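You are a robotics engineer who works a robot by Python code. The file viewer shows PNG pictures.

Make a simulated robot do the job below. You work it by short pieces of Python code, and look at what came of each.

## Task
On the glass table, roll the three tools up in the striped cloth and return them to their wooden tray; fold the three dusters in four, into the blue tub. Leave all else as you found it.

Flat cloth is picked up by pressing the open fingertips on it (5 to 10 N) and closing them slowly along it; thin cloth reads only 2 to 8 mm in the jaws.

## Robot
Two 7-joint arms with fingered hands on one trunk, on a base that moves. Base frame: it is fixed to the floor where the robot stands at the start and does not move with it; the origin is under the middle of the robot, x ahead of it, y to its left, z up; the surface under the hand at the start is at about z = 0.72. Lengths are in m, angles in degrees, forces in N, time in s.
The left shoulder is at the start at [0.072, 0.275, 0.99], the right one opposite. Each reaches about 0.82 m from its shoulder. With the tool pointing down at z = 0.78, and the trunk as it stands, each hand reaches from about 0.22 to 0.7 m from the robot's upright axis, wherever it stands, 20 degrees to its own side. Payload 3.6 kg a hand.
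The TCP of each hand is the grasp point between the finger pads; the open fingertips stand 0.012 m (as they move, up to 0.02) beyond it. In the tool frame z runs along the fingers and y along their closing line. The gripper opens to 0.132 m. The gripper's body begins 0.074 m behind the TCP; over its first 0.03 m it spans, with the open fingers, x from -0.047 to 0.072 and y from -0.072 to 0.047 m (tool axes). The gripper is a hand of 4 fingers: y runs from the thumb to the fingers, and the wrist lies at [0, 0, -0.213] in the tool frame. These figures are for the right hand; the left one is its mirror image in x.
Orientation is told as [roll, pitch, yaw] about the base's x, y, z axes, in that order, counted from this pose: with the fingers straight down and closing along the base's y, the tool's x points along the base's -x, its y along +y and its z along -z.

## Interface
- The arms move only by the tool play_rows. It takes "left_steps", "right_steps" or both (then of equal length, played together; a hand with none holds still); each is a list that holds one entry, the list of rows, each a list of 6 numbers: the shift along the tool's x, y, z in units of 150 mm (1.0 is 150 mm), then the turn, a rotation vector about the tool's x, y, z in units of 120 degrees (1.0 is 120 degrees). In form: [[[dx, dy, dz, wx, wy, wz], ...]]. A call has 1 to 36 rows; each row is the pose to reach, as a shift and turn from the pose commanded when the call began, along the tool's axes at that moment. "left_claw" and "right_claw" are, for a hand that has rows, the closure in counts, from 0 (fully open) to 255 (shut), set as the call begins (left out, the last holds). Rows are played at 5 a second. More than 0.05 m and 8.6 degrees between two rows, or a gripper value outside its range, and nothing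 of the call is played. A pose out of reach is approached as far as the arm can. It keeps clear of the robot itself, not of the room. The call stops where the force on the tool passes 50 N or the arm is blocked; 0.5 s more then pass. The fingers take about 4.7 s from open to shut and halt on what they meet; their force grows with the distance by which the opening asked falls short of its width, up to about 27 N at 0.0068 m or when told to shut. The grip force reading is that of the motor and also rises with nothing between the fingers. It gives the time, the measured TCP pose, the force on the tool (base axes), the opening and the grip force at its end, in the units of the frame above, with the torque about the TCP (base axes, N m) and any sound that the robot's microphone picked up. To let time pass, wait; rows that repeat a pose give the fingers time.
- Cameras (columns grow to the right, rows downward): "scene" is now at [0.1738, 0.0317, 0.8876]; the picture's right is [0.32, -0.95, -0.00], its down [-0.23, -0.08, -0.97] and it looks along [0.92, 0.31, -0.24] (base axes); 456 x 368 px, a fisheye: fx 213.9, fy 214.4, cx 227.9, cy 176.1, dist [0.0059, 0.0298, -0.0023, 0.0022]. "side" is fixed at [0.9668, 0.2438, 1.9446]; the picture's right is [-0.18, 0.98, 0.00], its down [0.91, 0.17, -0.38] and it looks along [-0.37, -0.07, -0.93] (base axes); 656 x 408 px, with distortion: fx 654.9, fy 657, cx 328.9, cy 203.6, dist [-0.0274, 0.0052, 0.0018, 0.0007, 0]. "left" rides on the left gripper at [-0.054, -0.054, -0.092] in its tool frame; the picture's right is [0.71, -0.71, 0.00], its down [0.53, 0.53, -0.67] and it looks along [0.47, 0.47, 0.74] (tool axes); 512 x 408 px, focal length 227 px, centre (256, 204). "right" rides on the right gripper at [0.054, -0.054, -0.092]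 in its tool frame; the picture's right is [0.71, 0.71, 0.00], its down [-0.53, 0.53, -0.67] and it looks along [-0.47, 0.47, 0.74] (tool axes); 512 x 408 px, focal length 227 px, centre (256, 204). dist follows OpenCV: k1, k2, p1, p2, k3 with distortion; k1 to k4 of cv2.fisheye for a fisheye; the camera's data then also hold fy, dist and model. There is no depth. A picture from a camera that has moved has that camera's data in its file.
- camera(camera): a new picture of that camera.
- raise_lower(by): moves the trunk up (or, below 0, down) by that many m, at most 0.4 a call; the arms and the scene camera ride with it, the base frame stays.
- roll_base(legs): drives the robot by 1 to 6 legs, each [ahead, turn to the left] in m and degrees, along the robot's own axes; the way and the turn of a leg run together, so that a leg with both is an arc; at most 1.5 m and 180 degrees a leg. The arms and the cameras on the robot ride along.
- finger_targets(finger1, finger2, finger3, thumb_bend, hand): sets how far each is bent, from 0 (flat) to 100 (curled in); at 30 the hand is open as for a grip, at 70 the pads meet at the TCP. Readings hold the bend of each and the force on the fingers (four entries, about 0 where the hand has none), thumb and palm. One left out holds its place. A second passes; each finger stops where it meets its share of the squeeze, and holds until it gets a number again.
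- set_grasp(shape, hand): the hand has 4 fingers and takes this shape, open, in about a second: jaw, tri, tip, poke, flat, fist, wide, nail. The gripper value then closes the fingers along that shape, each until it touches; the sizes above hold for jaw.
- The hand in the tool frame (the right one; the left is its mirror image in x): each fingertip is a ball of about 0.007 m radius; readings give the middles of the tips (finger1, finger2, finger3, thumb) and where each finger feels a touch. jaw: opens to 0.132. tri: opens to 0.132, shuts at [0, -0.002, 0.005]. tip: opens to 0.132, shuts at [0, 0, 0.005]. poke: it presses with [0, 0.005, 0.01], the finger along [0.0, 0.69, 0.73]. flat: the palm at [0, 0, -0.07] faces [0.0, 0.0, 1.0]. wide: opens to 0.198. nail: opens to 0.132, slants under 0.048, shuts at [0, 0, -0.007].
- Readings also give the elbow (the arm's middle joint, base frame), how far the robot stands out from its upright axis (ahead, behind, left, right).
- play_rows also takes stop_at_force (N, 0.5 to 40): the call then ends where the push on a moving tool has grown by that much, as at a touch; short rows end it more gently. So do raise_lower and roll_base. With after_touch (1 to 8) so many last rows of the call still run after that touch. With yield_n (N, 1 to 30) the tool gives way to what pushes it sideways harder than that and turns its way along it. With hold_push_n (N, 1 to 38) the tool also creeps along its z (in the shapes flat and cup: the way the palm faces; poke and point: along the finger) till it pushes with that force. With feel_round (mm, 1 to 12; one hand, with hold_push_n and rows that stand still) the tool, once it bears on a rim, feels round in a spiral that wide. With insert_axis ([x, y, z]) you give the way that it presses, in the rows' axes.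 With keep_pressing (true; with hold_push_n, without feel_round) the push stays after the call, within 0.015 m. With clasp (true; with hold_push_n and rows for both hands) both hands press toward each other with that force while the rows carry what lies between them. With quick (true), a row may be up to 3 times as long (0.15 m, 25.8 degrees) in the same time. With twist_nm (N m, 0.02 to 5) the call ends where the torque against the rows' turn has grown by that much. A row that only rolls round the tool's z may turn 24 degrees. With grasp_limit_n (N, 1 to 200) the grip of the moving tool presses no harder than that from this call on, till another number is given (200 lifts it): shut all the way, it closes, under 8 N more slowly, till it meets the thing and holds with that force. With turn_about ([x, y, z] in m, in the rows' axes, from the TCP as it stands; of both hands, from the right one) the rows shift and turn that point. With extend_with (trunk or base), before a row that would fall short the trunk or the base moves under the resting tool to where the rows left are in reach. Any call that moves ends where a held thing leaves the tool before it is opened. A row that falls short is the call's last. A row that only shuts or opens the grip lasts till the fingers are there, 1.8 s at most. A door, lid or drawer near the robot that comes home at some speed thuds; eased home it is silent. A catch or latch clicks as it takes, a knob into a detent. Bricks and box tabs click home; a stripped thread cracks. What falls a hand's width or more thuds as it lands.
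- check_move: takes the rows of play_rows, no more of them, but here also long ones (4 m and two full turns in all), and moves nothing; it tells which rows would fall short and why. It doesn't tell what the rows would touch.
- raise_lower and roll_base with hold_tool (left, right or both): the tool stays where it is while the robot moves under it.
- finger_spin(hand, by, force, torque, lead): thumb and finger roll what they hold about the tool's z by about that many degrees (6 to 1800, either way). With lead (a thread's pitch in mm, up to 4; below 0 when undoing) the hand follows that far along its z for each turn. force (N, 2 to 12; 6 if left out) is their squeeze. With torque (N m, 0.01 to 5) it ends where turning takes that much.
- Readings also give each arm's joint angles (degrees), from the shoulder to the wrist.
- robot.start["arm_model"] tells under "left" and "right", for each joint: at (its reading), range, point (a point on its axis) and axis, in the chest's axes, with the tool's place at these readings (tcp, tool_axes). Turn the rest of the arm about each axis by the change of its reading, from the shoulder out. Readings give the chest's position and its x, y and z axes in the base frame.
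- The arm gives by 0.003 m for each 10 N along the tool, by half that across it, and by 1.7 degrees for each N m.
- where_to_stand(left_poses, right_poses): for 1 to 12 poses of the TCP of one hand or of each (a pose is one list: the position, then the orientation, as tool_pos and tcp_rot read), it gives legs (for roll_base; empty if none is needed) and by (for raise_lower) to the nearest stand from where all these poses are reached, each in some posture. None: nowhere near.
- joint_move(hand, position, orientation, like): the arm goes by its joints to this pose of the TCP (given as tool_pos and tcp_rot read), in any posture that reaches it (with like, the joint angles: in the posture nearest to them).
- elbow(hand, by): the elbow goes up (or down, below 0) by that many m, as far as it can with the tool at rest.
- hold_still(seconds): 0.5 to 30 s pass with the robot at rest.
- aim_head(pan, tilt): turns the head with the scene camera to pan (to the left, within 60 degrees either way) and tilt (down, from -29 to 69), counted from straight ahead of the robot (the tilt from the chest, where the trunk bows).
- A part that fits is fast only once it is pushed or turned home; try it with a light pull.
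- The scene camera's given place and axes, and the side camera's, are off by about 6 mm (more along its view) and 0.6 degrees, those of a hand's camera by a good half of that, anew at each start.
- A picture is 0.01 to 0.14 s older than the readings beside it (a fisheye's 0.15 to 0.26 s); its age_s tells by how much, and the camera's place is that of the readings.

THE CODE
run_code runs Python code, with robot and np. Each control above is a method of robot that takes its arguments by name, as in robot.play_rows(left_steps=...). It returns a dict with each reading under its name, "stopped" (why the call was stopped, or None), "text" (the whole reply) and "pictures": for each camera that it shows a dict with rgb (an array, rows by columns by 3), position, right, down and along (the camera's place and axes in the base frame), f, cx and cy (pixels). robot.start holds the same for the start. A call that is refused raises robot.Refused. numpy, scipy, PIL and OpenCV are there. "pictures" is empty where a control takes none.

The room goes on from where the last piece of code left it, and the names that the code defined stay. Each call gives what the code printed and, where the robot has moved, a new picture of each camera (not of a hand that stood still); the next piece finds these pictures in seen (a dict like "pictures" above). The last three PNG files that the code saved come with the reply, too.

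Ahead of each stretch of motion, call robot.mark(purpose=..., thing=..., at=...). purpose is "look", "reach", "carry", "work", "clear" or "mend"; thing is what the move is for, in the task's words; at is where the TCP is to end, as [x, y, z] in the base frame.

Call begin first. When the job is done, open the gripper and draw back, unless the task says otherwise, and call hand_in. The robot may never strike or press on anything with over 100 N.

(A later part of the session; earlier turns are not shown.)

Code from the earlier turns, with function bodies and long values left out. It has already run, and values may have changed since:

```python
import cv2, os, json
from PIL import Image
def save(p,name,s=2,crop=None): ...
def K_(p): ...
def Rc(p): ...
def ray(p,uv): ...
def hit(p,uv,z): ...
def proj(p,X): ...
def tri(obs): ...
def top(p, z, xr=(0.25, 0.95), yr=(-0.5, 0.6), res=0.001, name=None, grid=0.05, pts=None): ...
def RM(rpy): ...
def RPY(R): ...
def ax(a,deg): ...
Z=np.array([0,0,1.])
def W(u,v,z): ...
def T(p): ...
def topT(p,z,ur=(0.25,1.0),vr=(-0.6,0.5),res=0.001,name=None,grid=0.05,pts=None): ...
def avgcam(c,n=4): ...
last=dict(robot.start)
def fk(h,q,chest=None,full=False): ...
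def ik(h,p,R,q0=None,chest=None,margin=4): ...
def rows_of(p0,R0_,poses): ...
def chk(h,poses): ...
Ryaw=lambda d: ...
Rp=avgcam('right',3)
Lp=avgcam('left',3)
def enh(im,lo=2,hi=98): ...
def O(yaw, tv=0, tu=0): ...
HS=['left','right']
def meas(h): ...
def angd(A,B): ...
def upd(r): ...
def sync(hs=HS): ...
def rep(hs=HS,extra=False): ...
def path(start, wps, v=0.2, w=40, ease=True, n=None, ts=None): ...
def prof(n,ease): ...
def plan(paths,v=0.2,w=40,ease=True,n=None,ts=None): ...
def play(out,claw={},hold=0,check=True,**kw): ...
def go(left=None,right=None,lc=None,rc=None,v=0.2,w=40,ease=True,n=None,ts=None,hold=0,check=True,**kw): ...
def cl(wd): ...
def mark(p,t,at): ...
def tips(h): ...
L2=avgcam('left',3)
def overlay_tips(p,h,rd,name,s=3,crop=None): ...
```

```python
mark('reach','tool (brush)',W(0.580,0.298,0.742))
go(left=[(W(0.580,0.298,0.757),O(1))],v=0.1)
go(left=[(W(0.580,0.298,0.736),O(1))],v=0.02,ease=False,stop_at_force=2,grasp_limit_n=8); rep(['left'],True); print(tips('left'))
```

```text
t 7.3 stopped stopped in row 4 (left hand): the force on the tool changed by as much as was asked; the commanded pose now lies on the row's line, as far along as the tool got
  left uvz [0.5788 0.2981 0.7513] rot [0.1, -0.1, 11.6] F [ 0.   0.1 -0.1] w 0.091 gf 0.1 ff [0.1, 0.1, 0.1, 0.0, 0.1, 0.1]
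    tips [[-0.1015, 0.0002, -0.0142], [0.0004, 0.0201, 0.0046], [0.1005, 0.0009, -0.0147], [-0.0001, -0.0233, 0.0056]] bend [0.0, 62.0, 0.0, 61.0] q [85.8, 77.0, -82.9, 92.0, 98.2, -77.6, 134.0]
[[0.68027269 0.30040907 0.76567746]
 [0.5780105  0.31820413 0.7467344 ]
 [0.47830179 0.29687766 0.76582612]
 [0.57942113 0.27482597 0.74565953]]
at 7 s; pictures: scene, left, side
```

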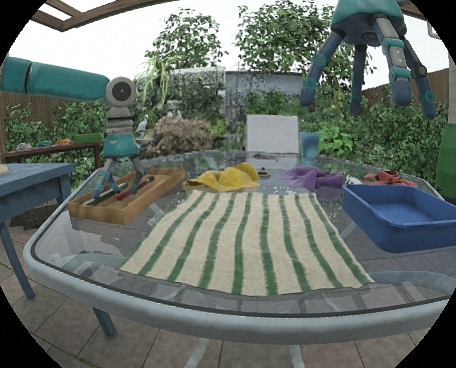

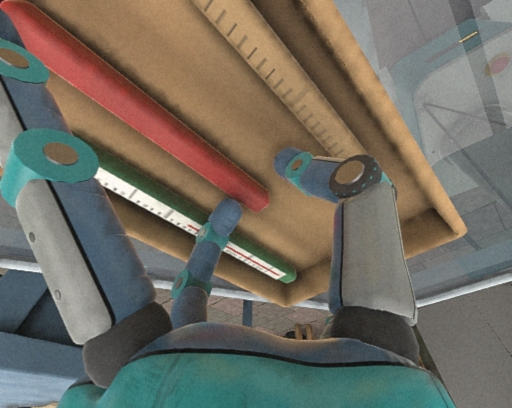

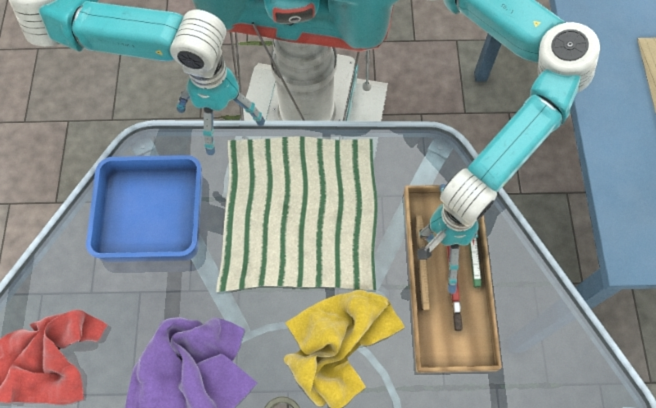

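```python
print(last['text'])
L3=avgcam('left',3);S3=avgcam('side',3);C3=avgcam('scene',3)
overlay_tips(L3,'left',last,'a.png',2.5 if False else 3,(0,0,490,330))
save(S3,'b.png',6,(395,175,510,380)); save(C3,'c.png',8,(60,130,200,230))
```

```text
t: 7.3
left_tool_pos: [0.5155, 0.3977, 0.7513]
left_tcp_rot: [0.1, -0.1, 11.6]
left_force: [0.0, 0.1, -0.1]
left_wrist_torque: [-0.01, 0.01, 0.0]
left_gripper_width: 0.091
left_finger_force: 0.1
left_shape: fingers
left_bend: [0.0, 62.0, 0.0, 61.0]
left_finger forces: [0.1, 0.1, 0.1, 0.0, 0.1, 0.1]
left_fingertips: [[-0.1015, 0.0002, -0.0142], [0.0004, 0.0201, 0.0046], [0.1005, 0.0009, -0.0147], [-0.0001, -0.0233, 0.0056]]
left_joint angles: [85.8, 77.0, -82.9, 92.0, 98.2, -77.6, 134.0]
left_elbow: [0.2611, 0.5239, 1.0241]
right_tool_pos: [0.4149, -0.0574, 0.9169]
right_tcp_rot: [-0.4, 0.4, 0.0]
right_force: [-0.2, 0.2, -0.1]
right_wrist_torque: [-0.03, -0.03, 0.0]
right_gripper_width: 0.132
right_finger_force: 0.0
right_shape: jaw
right_bend: [30.0, 30.0, 30.0, 30.0]
right_finger forces: [0.1, 0.0, 0.1, 0.0, 0.0, 0.0]
right_fingertips: [[0.0721, 0.0001, 0.0051], [0.0006, 0.0722, 0.0045], [-0.0726, 0.0002, 0.0046], [-0.0007, -0.0731, 0.0058]]
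right_joint angles: [109.3, 40.5, -67.2, 99.9, 108.5, -98.0, -4.7]
right_elbow: [0.364, -0.337, 1.085]
left joints allow a turn about the tool's z of: [300.0, -40.0]
trunk travel left (down, up): [-0.247, 0.428]
robot x, y, heading: [-0.0, 0.0008, -0.2]
stands out: [0.62, 0.25, 0.6, 0.39]
chest position: [0.0303, 0.0002, 0.9702]
chest axes: [[0.9901, -0.0001, -0.1406], [0.0001, 1.0, -0.0001], [0.1406, 0.0, 0.9901]]
head pan, tilt: [18.6, 14.0]
stopped in row 4 (left hand): the force on the tool changed by as much as was asked; the commanded pose now lies on the row's line, as far along as the tool got
at 7 s; pictures: a.png, b.png, c.png
```

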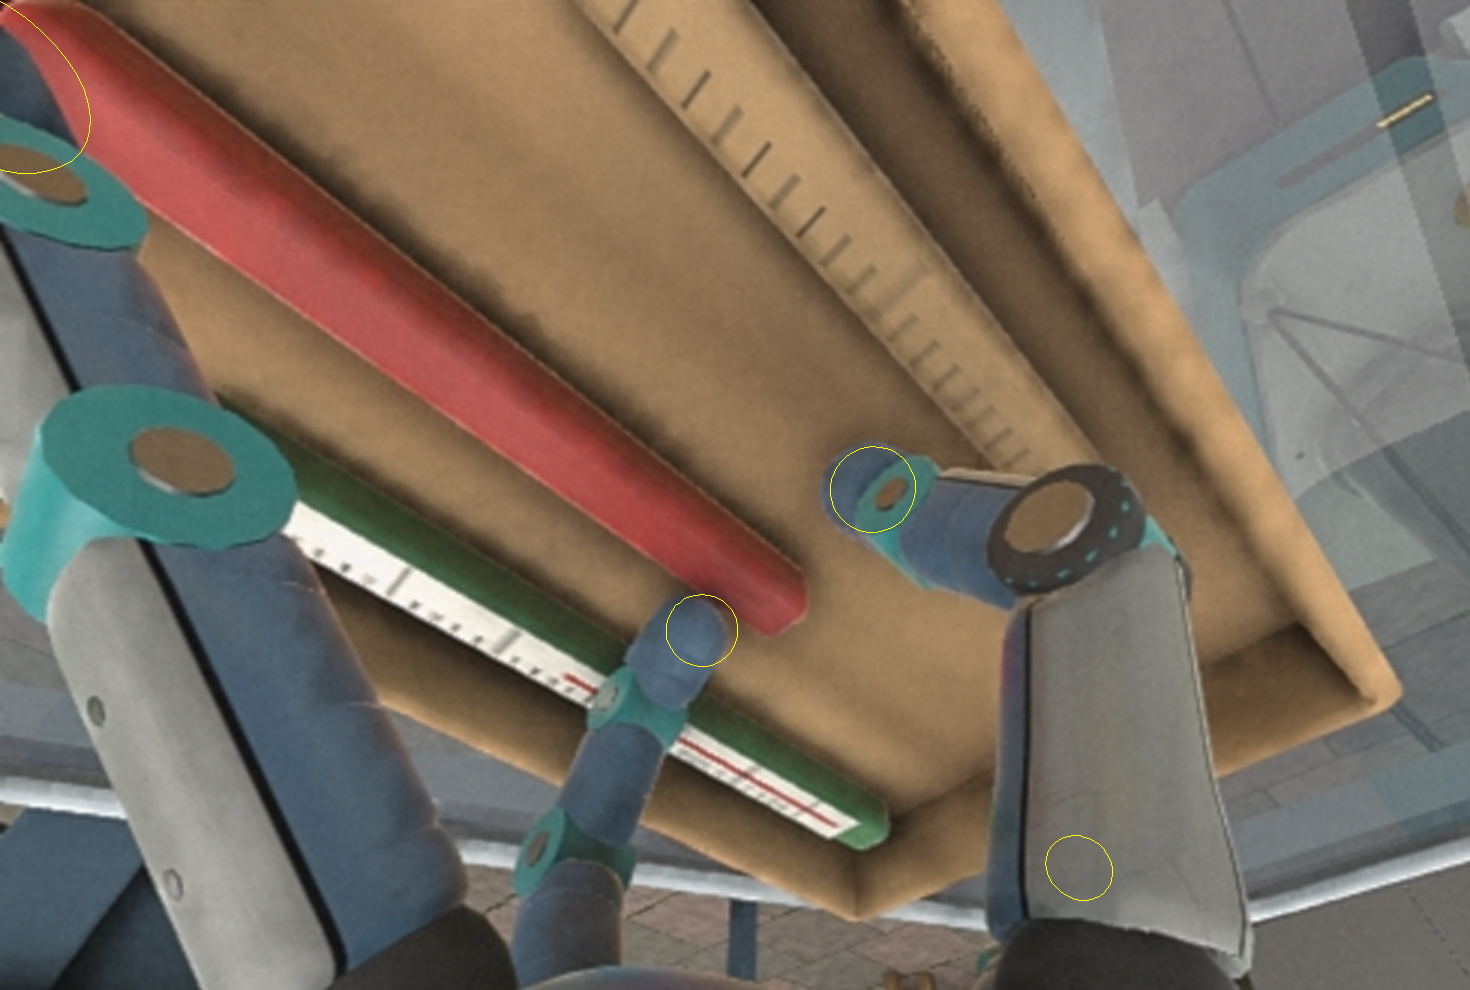

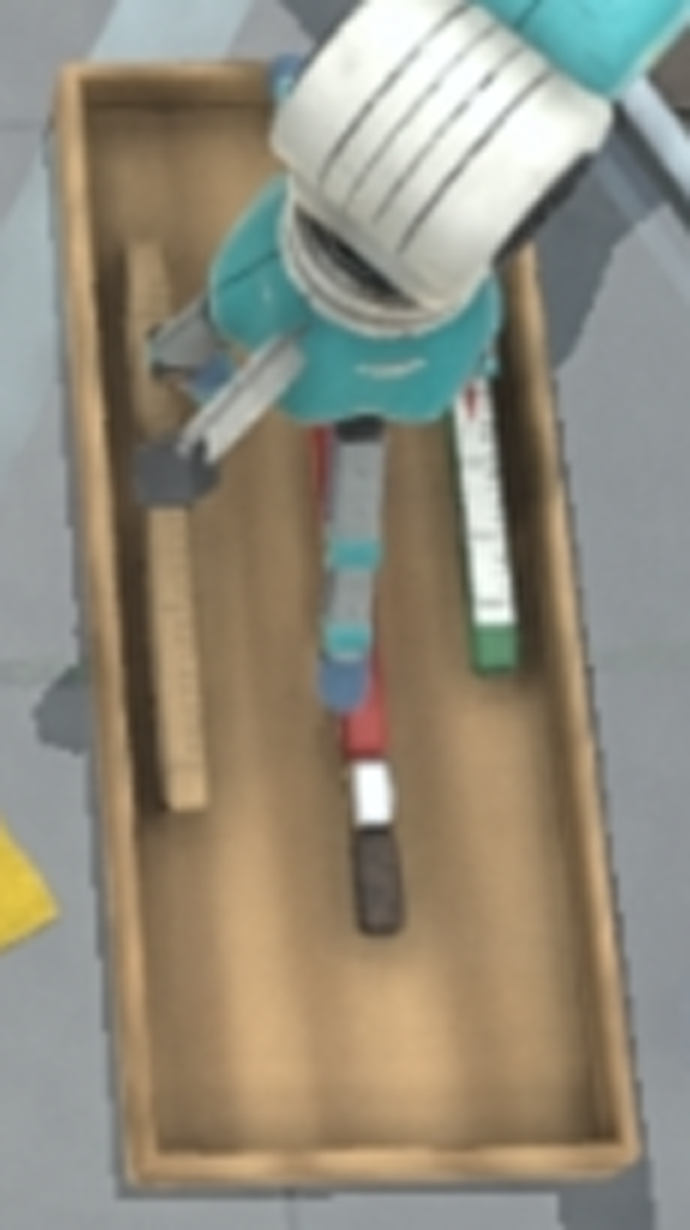

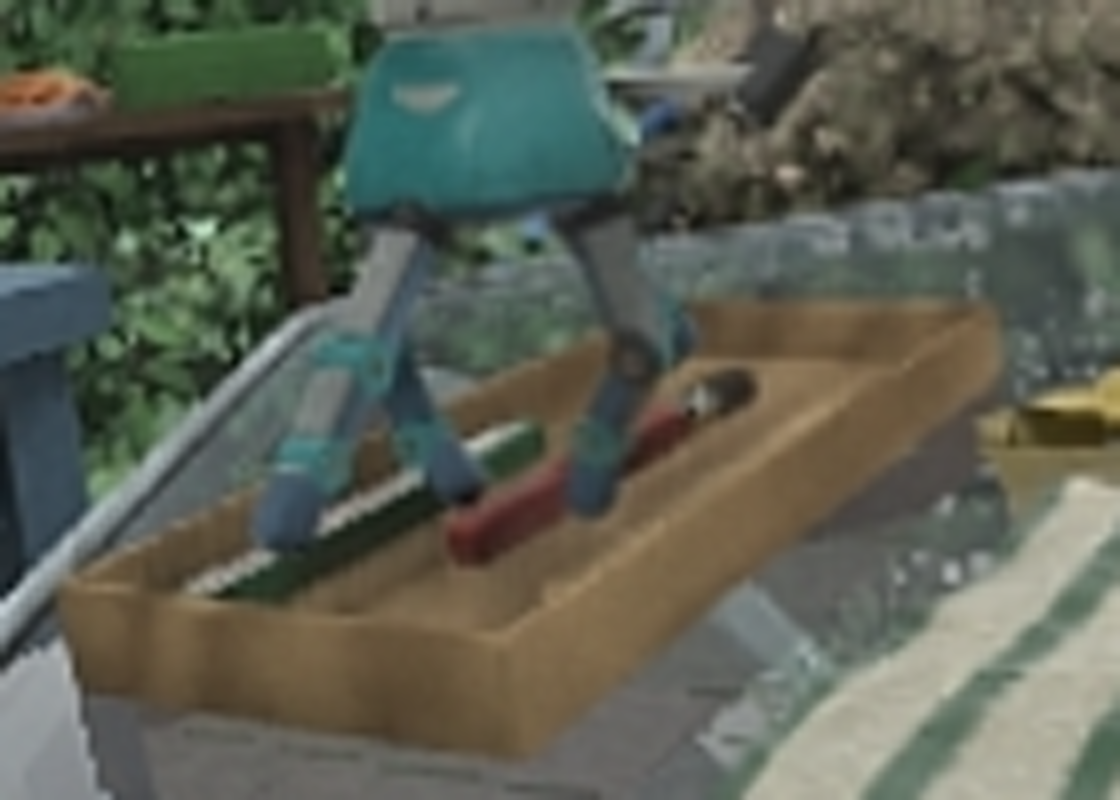

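```python
topT(L3,0.742,ur=(0.44,0.72),vr=(0.21,0.39),res=0.0003,name='a.png',grid=0.01)
topT(S3,0.742,ur=(0.44,0.84),vr=(0.21,0.39),res=0.0004,name='b.png',grid=0.01)
```

```text
at 7 s; pictures: a.png, b.png
```

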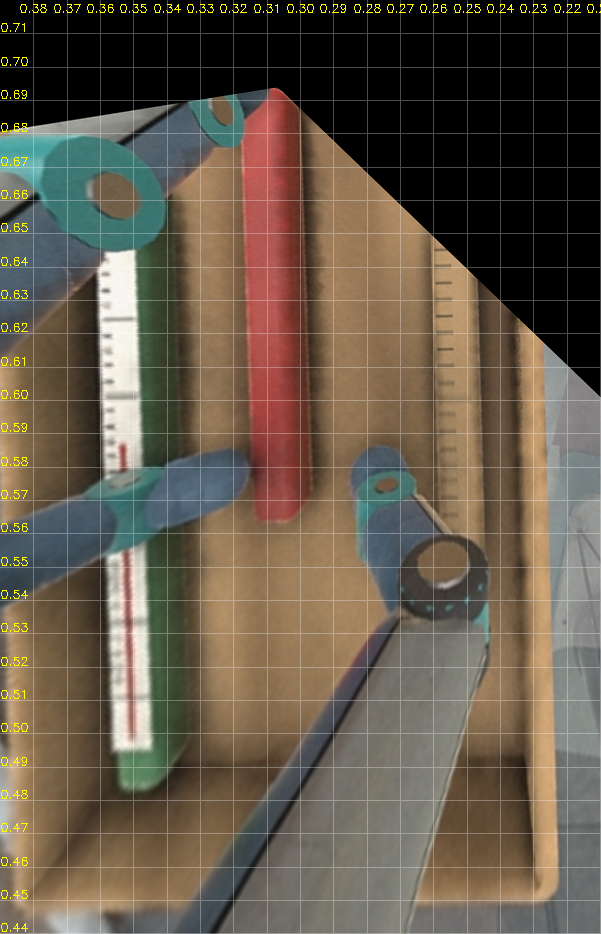

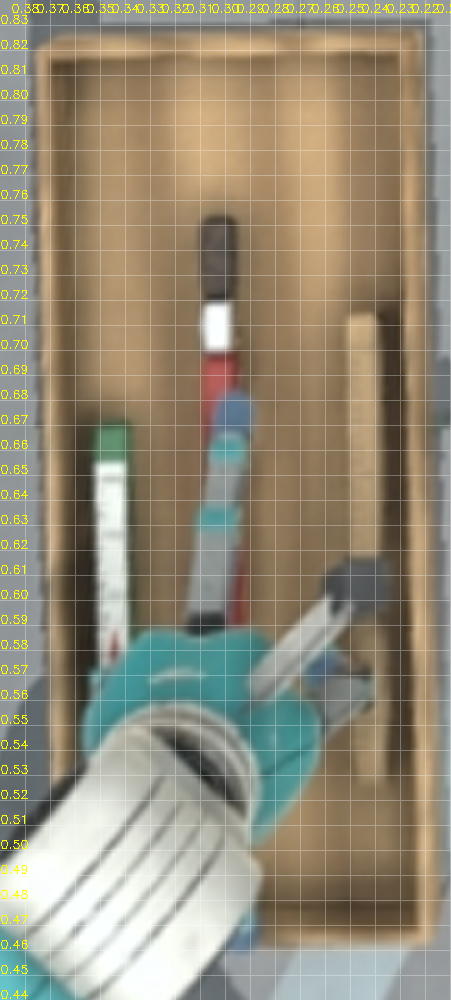

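```python
mark('mend','tool (brush)',W(0.658,0.3095,0.742))
go(left=[(W(0.59,0.304,0.760),O(1)),(W(0.645,0.3095,0.760),O(1.3)),(W(0.658,0.310,0.752),O(1.3))],v=0.1)
go(left=[(W(0.658,0.310,0.735),O(1.3))],v=0.02,ease=False,stop_at_force=2); rep(['left'],True); print(tips('left'))
```

```text
t 10.3 stopped stopped in row 5 (left hand): the force on the tool changed by as much as was asked; the commanded pose now lies on the row's line, as far along as the tool got
  left uvz [0.6578 0.3092 0.7388] rot [0.1, 0.0, 11.6] F [ 0.1  0.2 -0.1] w 0.091 gf 0.1 ff [0.0, 0.1, 0.0, 0.1, 0.0, 0.0]
    tips [[-0.1012, -0.0003, -0.0152], [0.0004, 0.0201, 0.0046], [0.1017, -0.0002, -0.0154], [0.0008, -0.0235, 0.0049]] bend [0.0, 62.0, 0.0, 59.0] q [85.1, 64.0, -81.2, 64.1, 98.6, -80.5, 119.0]
[[0.75901364 0.31102237 0.75399945]
 [0.65700798 0.32932467 0.73423509]
 [0.55615606 0.30687278 0.75419963]
 [0.65752114 0.28572644 0.73385899]]
at 10 s; pictures: scene, left, side
```

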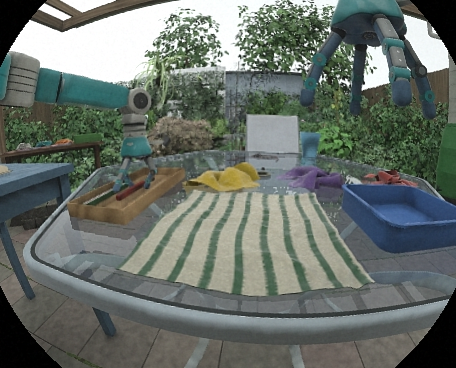

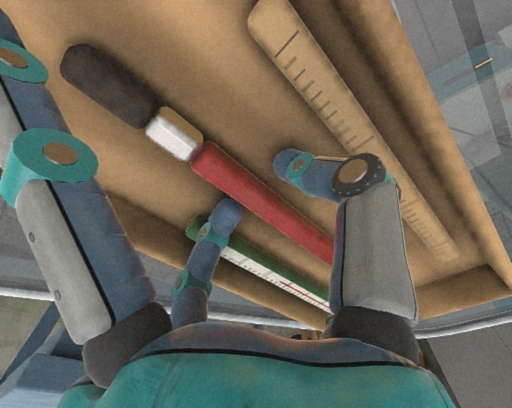

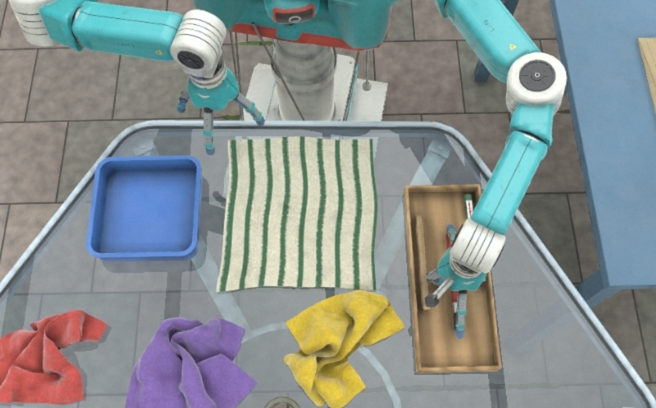

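```python
mark('reach','tool (brush)',W(0.658,0.3095,0.739))
r=upd(robot.finger_targets(finger2=70,thumb_bend=70,hand='left')); rep(['left'],True); print(tips('left'))
```

```text
t 11.6 stopped None
  left uvz [0.658  0.3098 0.7392] rot [0.0, 0.0, 11.6] F [ 0.1 -0.4  2.1] w 0.0891 gf 2.9 ff [0.0, 2.4, 0.0, 0.1, 2.7, 0.0]
    tips [[-0.1012, -0.0003, -0.0152], [-0.0006, 0.0139, 0.0061], [0.1017, -0.0002, -0.0154], [-0.0001, -0.0103, 0.0065]] bend [0.0, 65.0, 0.0, 69.0] q [85.1, 64.0, -81.1, 64.0, 98.7, -80.6, 118.8]
[[0.75921976 0.31162099 0.7544    ]
 [0.65834444 0.32371106 0.7331    ]
 [0.55636216 0.30747175 0.7546    ]
 [0.65835135 0.2995059  0.7327    ]]
at 12 s; pictures: scene, side
```

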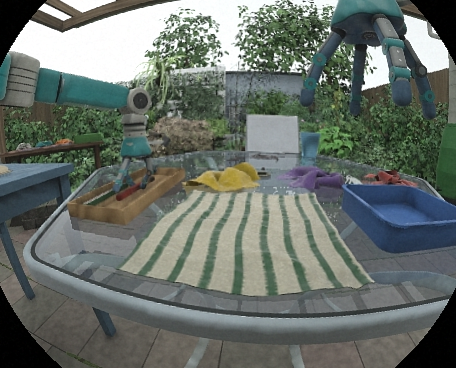

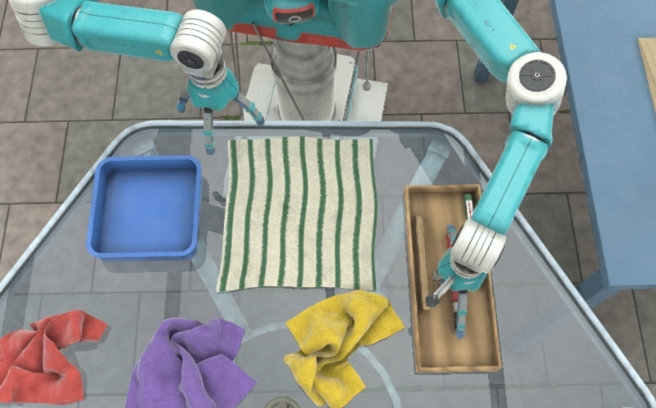

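```python
mark('carry','tool (brush)',W(0.446,0.010,0.736))
go(left=[(W(0.655,0.309,0.775),O(1.3)),(W(0.61,0.24,0.81),O(-25)),(W(0.48,0.06,0.80),O(-80)),(W(0.446,0.010,0.765),O(-90))],
   right=[(W(0.40,-0.20,0.90),O(-10))],v=0.16,w=35); rep(HS,True)
L4=avgcam('left',2)
topT(L4,0.722,ur=(0.30,0.70),vr=(-0.2,0.25),res=0.0005,name='a.png',grid=0.02)
R4=avgcam('right',2)
topT(R4,0.722,ur=(0.30,0.70),vr=(-0.2,0.25),res=0.0005,name='b.png',grid=0.02)
```

```text
t 15.8 stopped None
  left uvz [0.446  0.0108 0.7665] rot [-0.3, -0.2, -79.5] F [ 0.4  0.3 -0.2] w 0.0888 gf 2.8 ff [0.1, 3.4, 0.0, 0.0, 3.3, 0.0]
    tips [[-0.1012, -0.0003, -0.0152], [0.0, 0.0178, 0.0079], [0.1017, -0.0002, -0.0154], [0.0006, -0.0059, 0.0061]] bend [0.0, 62.0, 0.0, 70.0] q [95.3, 43.1, -78.5, 105.9, 93.4, -83.5, 92.8]
  right uvz [ 0.3993 -0.2001  0.9011] rot [-0.2, 0.2, 0.5] F [0.  0.2 0. ] w 0.132 gf 0.0 ff [0.0, 0.0, 0.1, 0.0, 0.0, 0.1]
    tips [[0.0721, 0.0001, 0.0051], [0.0006, 0.0722, 0.0045], [-0.0726, 0.0002, 0.0046], [-0.0007, -0.0731, 0.0058]] bend [30.0, 30.0, 30.0, 30.0] q [103.5, 51.1, -66.1, 106.2, 106.6, -97.9, -11.0]
at 16 s; pictures: scene, right, left, side, a.png, b.png
```

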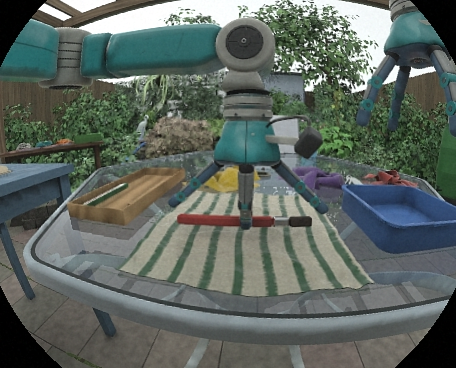

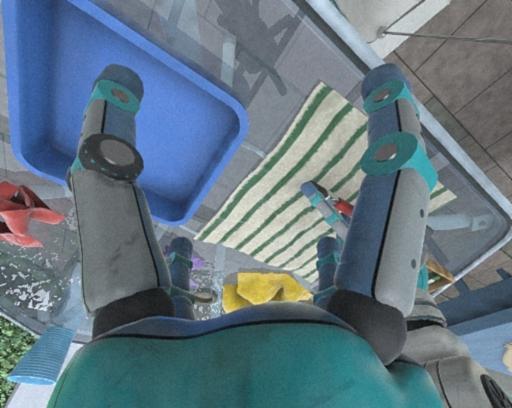

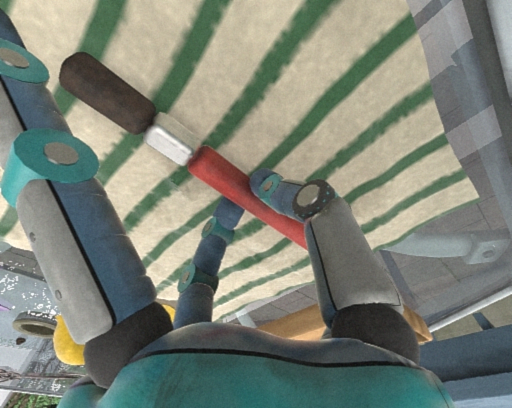

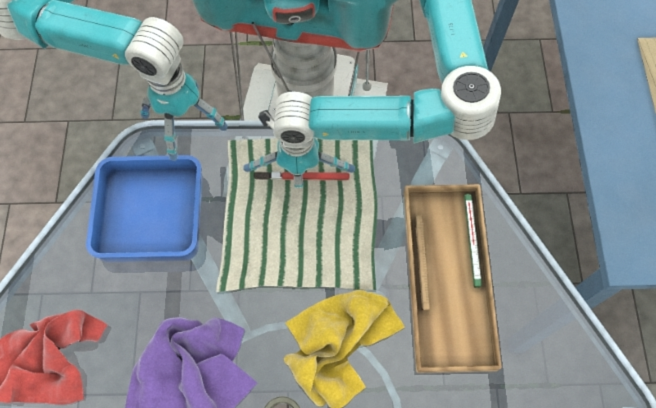

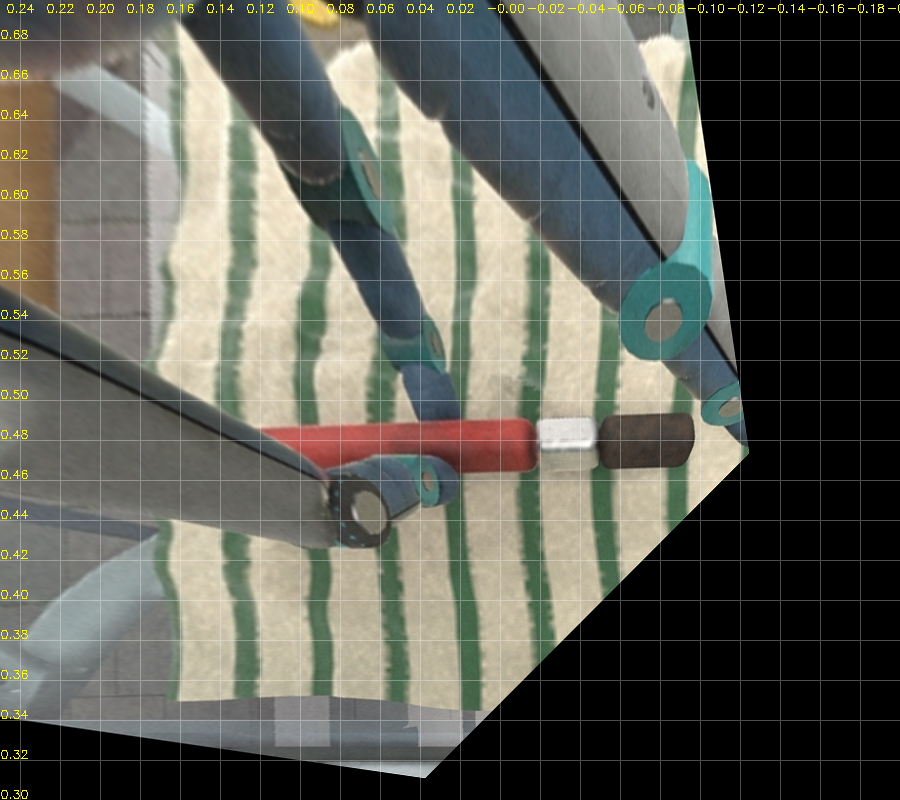

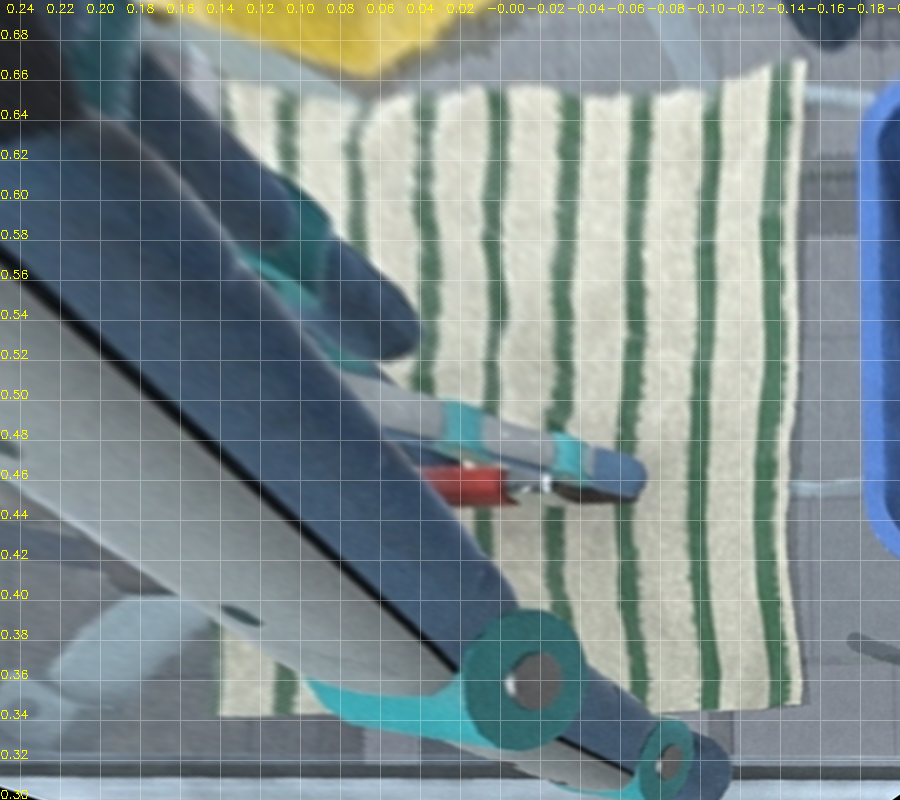

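```python
go(left=[(W(0.446,0.014,0.745),O(-91.2))],v=0.08)
go(left=[(W(0.446,0.014,0.728),O(-91.2))],v=0.015,ease=False,stop_at_force=1.5); rep(['left']); print(tips('left'))
```

```text
t 18.2 stopped stopped in row 5 (left hand): the force on the tool changed by as much as was asked; the commanded pose now lies on the row's line, as far along as the tool got
  left uvz [0.4459 0.0146 0.737 ] rot [-0.3, -0.2, -80.8] F [-0.2  0.1  1. ] w 0.0888 gf 3.8 ff [0.0, 3.3, 0.0, 0.0, 3.6, 0.1]
[[ 0.44351341 -0.08656524  0.75255452]
 [ 0.46360593  0.01415448  0.72900696]
 [ 0.44786364  0.1162876   0.75204574]
 [ 0.43993358  0.01525719  0.73092892]]
at 18 s; pictures: scene, left, side
```

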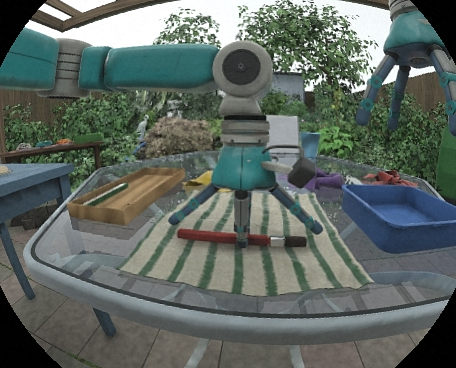

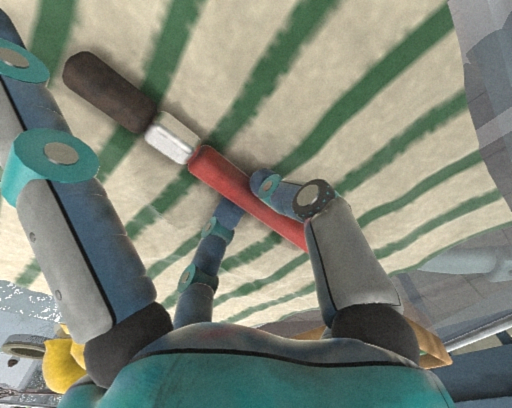

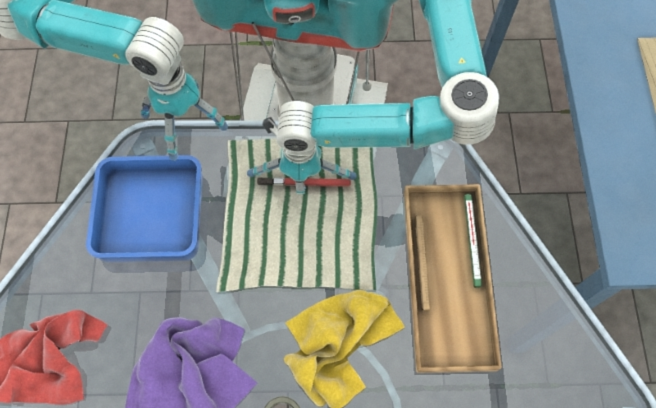

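```python
mark('clear','tool (brush)',W(0.446,0.014,0.77))
go(left=[(W(0.446,0.0145,0.7385),O(-91.2))],n=1)
upd(robot.finger_targets(finger2=46,thumb_bend=62,hand='left'))
mark('reach','tool (thermometer)',W(0.574,0.315,0.745))
go(left=[(W(0.448,0.02,0.775),O(-90)),(W(0.50,0.13,0.81),O(-55)),(W(0.565,0.29,0.805),O(-5)),(W(0.574,0.315,0.775),O(1.2))],v=0.18,w=38); rep(['left'],True); print(tips('left'))
L5=avgcam('left',2)
topT(L5,0.742,ur=(0.44,0.72),vr=(0.21,0.39),res=0.0003,name='a.png',grid=0.01)
topT(L5,0.750,ur=(0.44,0.72),vr=(0.21,0.39),res=0.0003,name='b.png',grid=0.01)
```

```text
t 23.2 stopped None
  left uvz [0.5744 0.3149 0.775 ] rot [-0.2, -0.4, 11.7] F [ 0.6 -0.1 -0.2] w 0.0902 gf 0.1 ff [0.0, 0.1, 0.0, 0.0, 0.1, 0.1]
    tips [[-0.1012, -0.0003, -0.0152], [0.0001, 0.0456, 0.0048], [0.1017, -0.0002, -0.0154], [-0.0007, -0.0201, 0.0049]] bend [0.0, 46.0, 0.0, 61.0] q [85.5, 80.6, -79.6, 93.2, 99.0, -80.5, 132.2]
[[0.67545027 0.31693329 0.79090709]
 [0.57327976 0.36045642 0.77004028]
 [0.47260376 0.31243078 0.78969023]
 [0.57556919 0.29479151 0.7701752 ]]
at 23 s; pictures: scene, left, side, a.png, b.png
```

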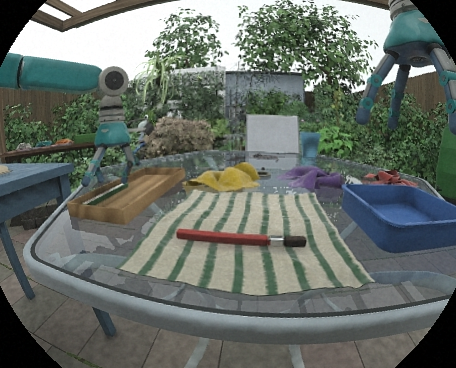

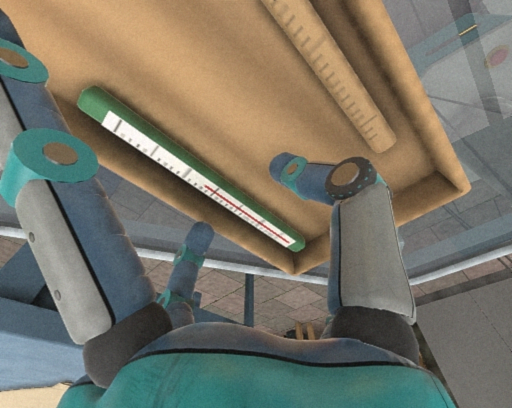

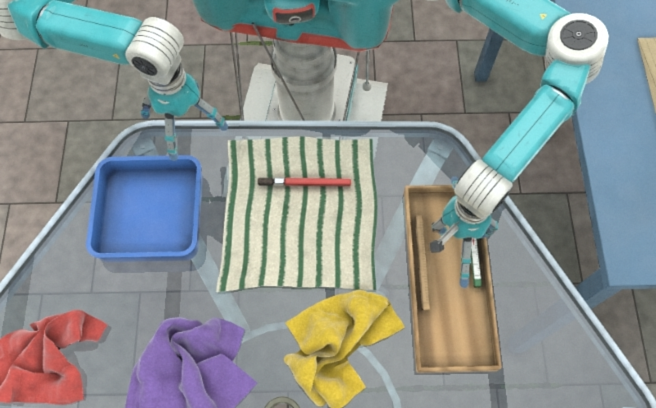

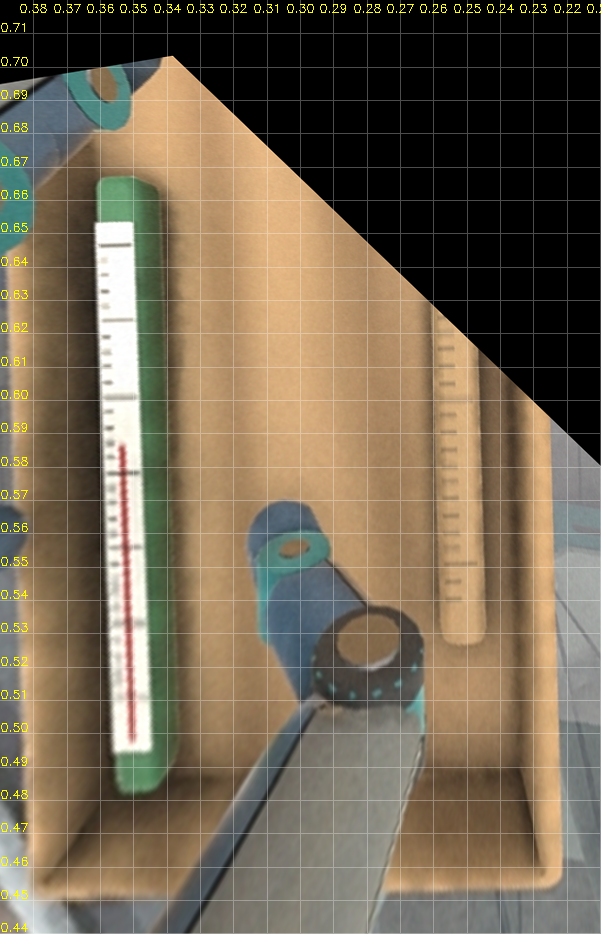

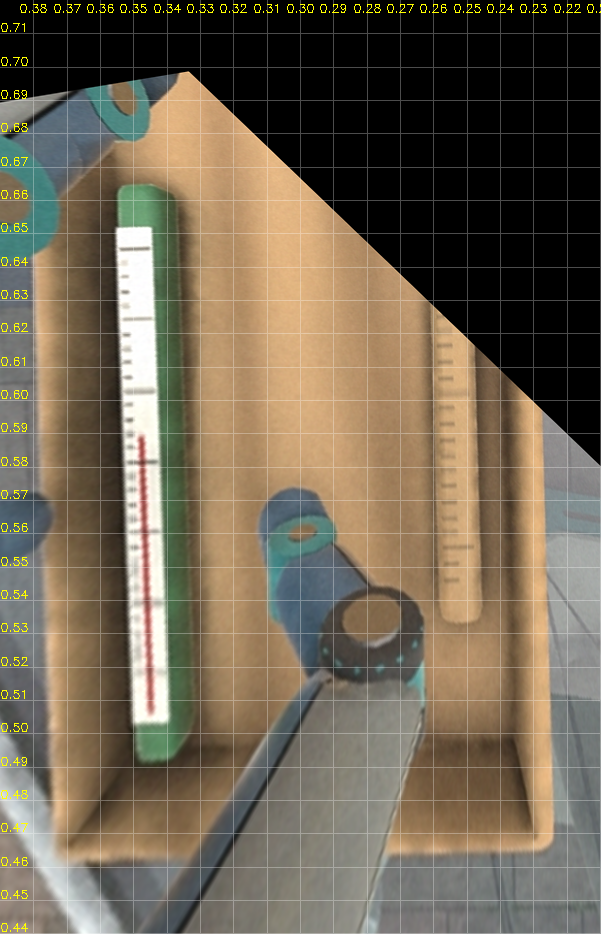

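```python
go(left=[(W(0.574,0.318,0.756),O(1.2))],v=0.06)
go(left=[(W(0.574,0.318,0.746),O(1.2)),(W(0.574,0.312,0.741),O(1.2))],v=0.018,ease=False,stop_at_force=2.5); rep(['left']); print(tips('left'))
```

```text
t 25.1 stopped stopped in row 3 (left hand): the force on the tool changed by as much as was asked; the commanded pose now lies on the row's line, as far along as the tool got
  left uvz [0.5744 0.318  0.7541] rot [-0.1, -0.4, 11.6] F [ 0.3 -0.4  0.2] w 0.0902 gf 0.6 ff [0.1, 0.4, 0.1, 0.1, 0.1, 0.0]
[[0.67552207 0.31986969 0.77000663]
 [0.57367818 0.36591195 0.74921792]
 [0.47266802 0.31572087 0.76878996]
 [0.57560201 0.29793726 0.74924009]]
at 25 s; pictures: scene, left, side
```

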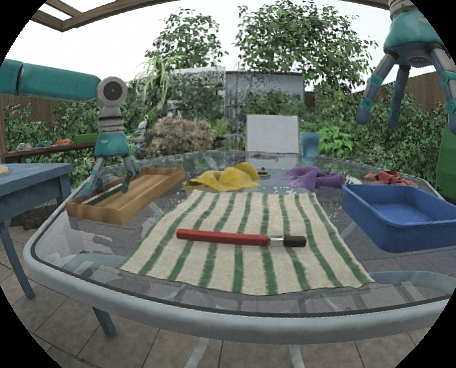

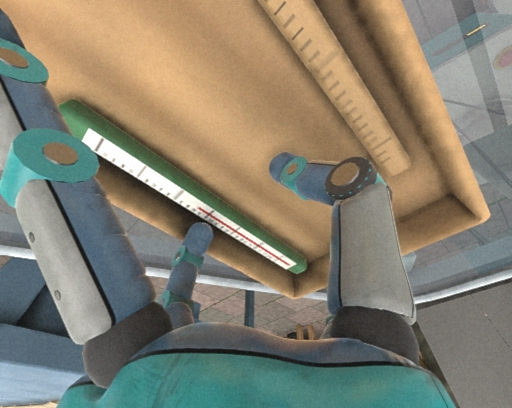

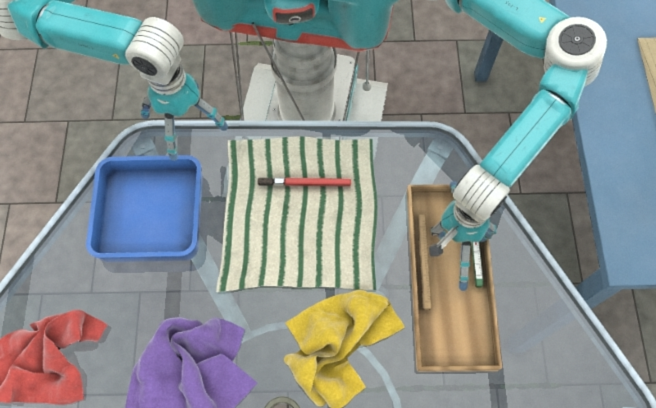

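```python
L5=avgcam('left',2)
tp=tips('left')
topT(L5,0.742,ur=(0.50,0.66),vr=(0.22,0.40),res=0.0002,name='a.png',grid=0.01,pts=tp)
topT(L5,0.750,ur=(0.50,0.66),vr=(0.22,0.40),res=0.0002,name='b.png',grid=0.01,pts=tp)
overlay_tips(L5,'left',last,'c.png',5,(80,120,330,330))
print(last['left_fingertips'],last['left_bend'])
```

```text
[[-0.1012, -0.0003, -0.0152], [-0.0002, 0.0479, 0.0048], [0.1017, -0.0002, -0.0154], [-0.0007, -0.0201, 0.0049]] [0.0, 45.0, 0.0, 61.0]
at 25 s; pictures: a.png, b.png, c.png
```

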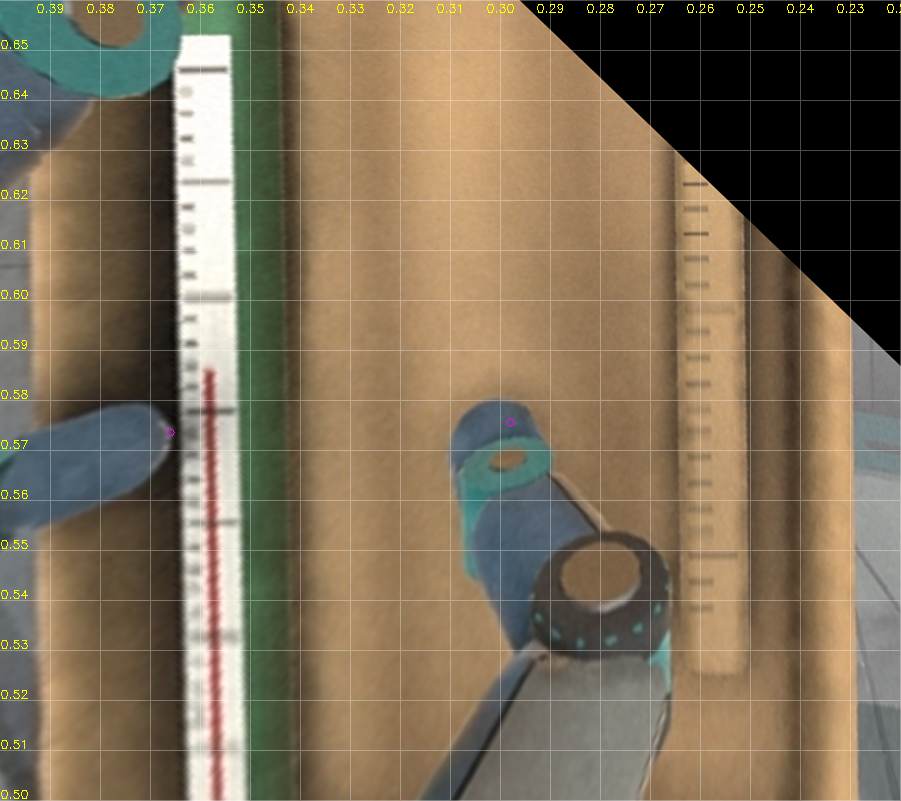

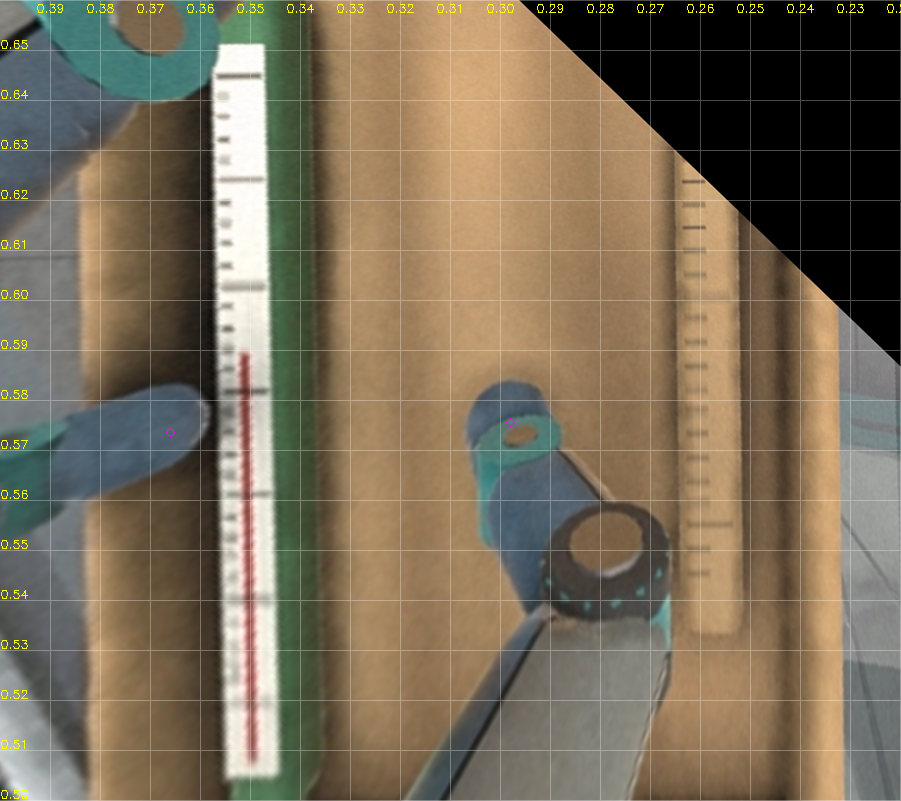

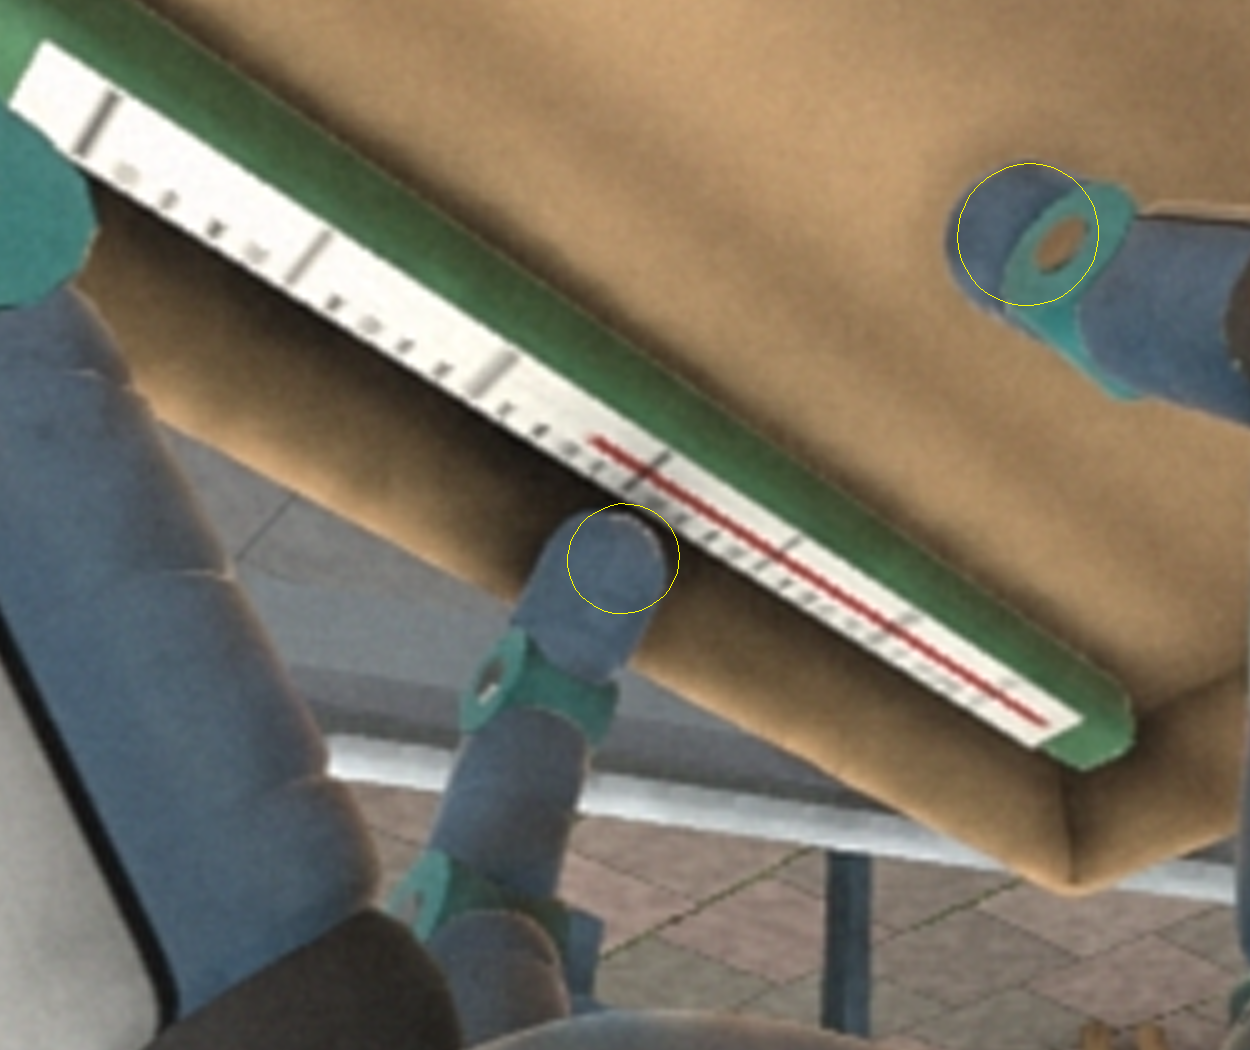

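```python
mark('work','tool (thermometer)',W(0.574,0.302,0.750))
go(left=[(W(0.574,0.3172,0.7512),O(1.2)),(W(0.574,0.312,0.7502),O(1.2)),(W(0.574,0.300,0.7495),O(1.2))],v=0.018,ease=False,stop_at_force=4); rep(['left']); print(tips('left'))
L5=avgcam('left',2)
topT(L5,0.742,ur=(0.46,0.68),vr=(0.22,0.40),res=0.0003,name='a.png',grid=0.01,pts=tips('left'))
```

```text
t 26.6 stopped stopped in row 5 (left hand): the force on the tool changed by as much as was asked; the commanded pose now lies on the row's line, as far along as the tool got
  left uvz [0.5738 0.3103 0.7521] rot [0.2, 0.2, 11.5] F [0.8 0.9 2.5] w 0.0902 gf 1.0 ff [0.0, 2.7, 0.0, 0.0, 0.0, 0.0]
[[0.67508452 0.31189888 0.76694551]
 [0.57274981 0.35601233 0.74736028]
 [0.47222194 0.30810304 0.76785411]
 [0.57491202 0.29024212 0.74712745]]
at 27 s; pictures: scene, left, side, a.png
```

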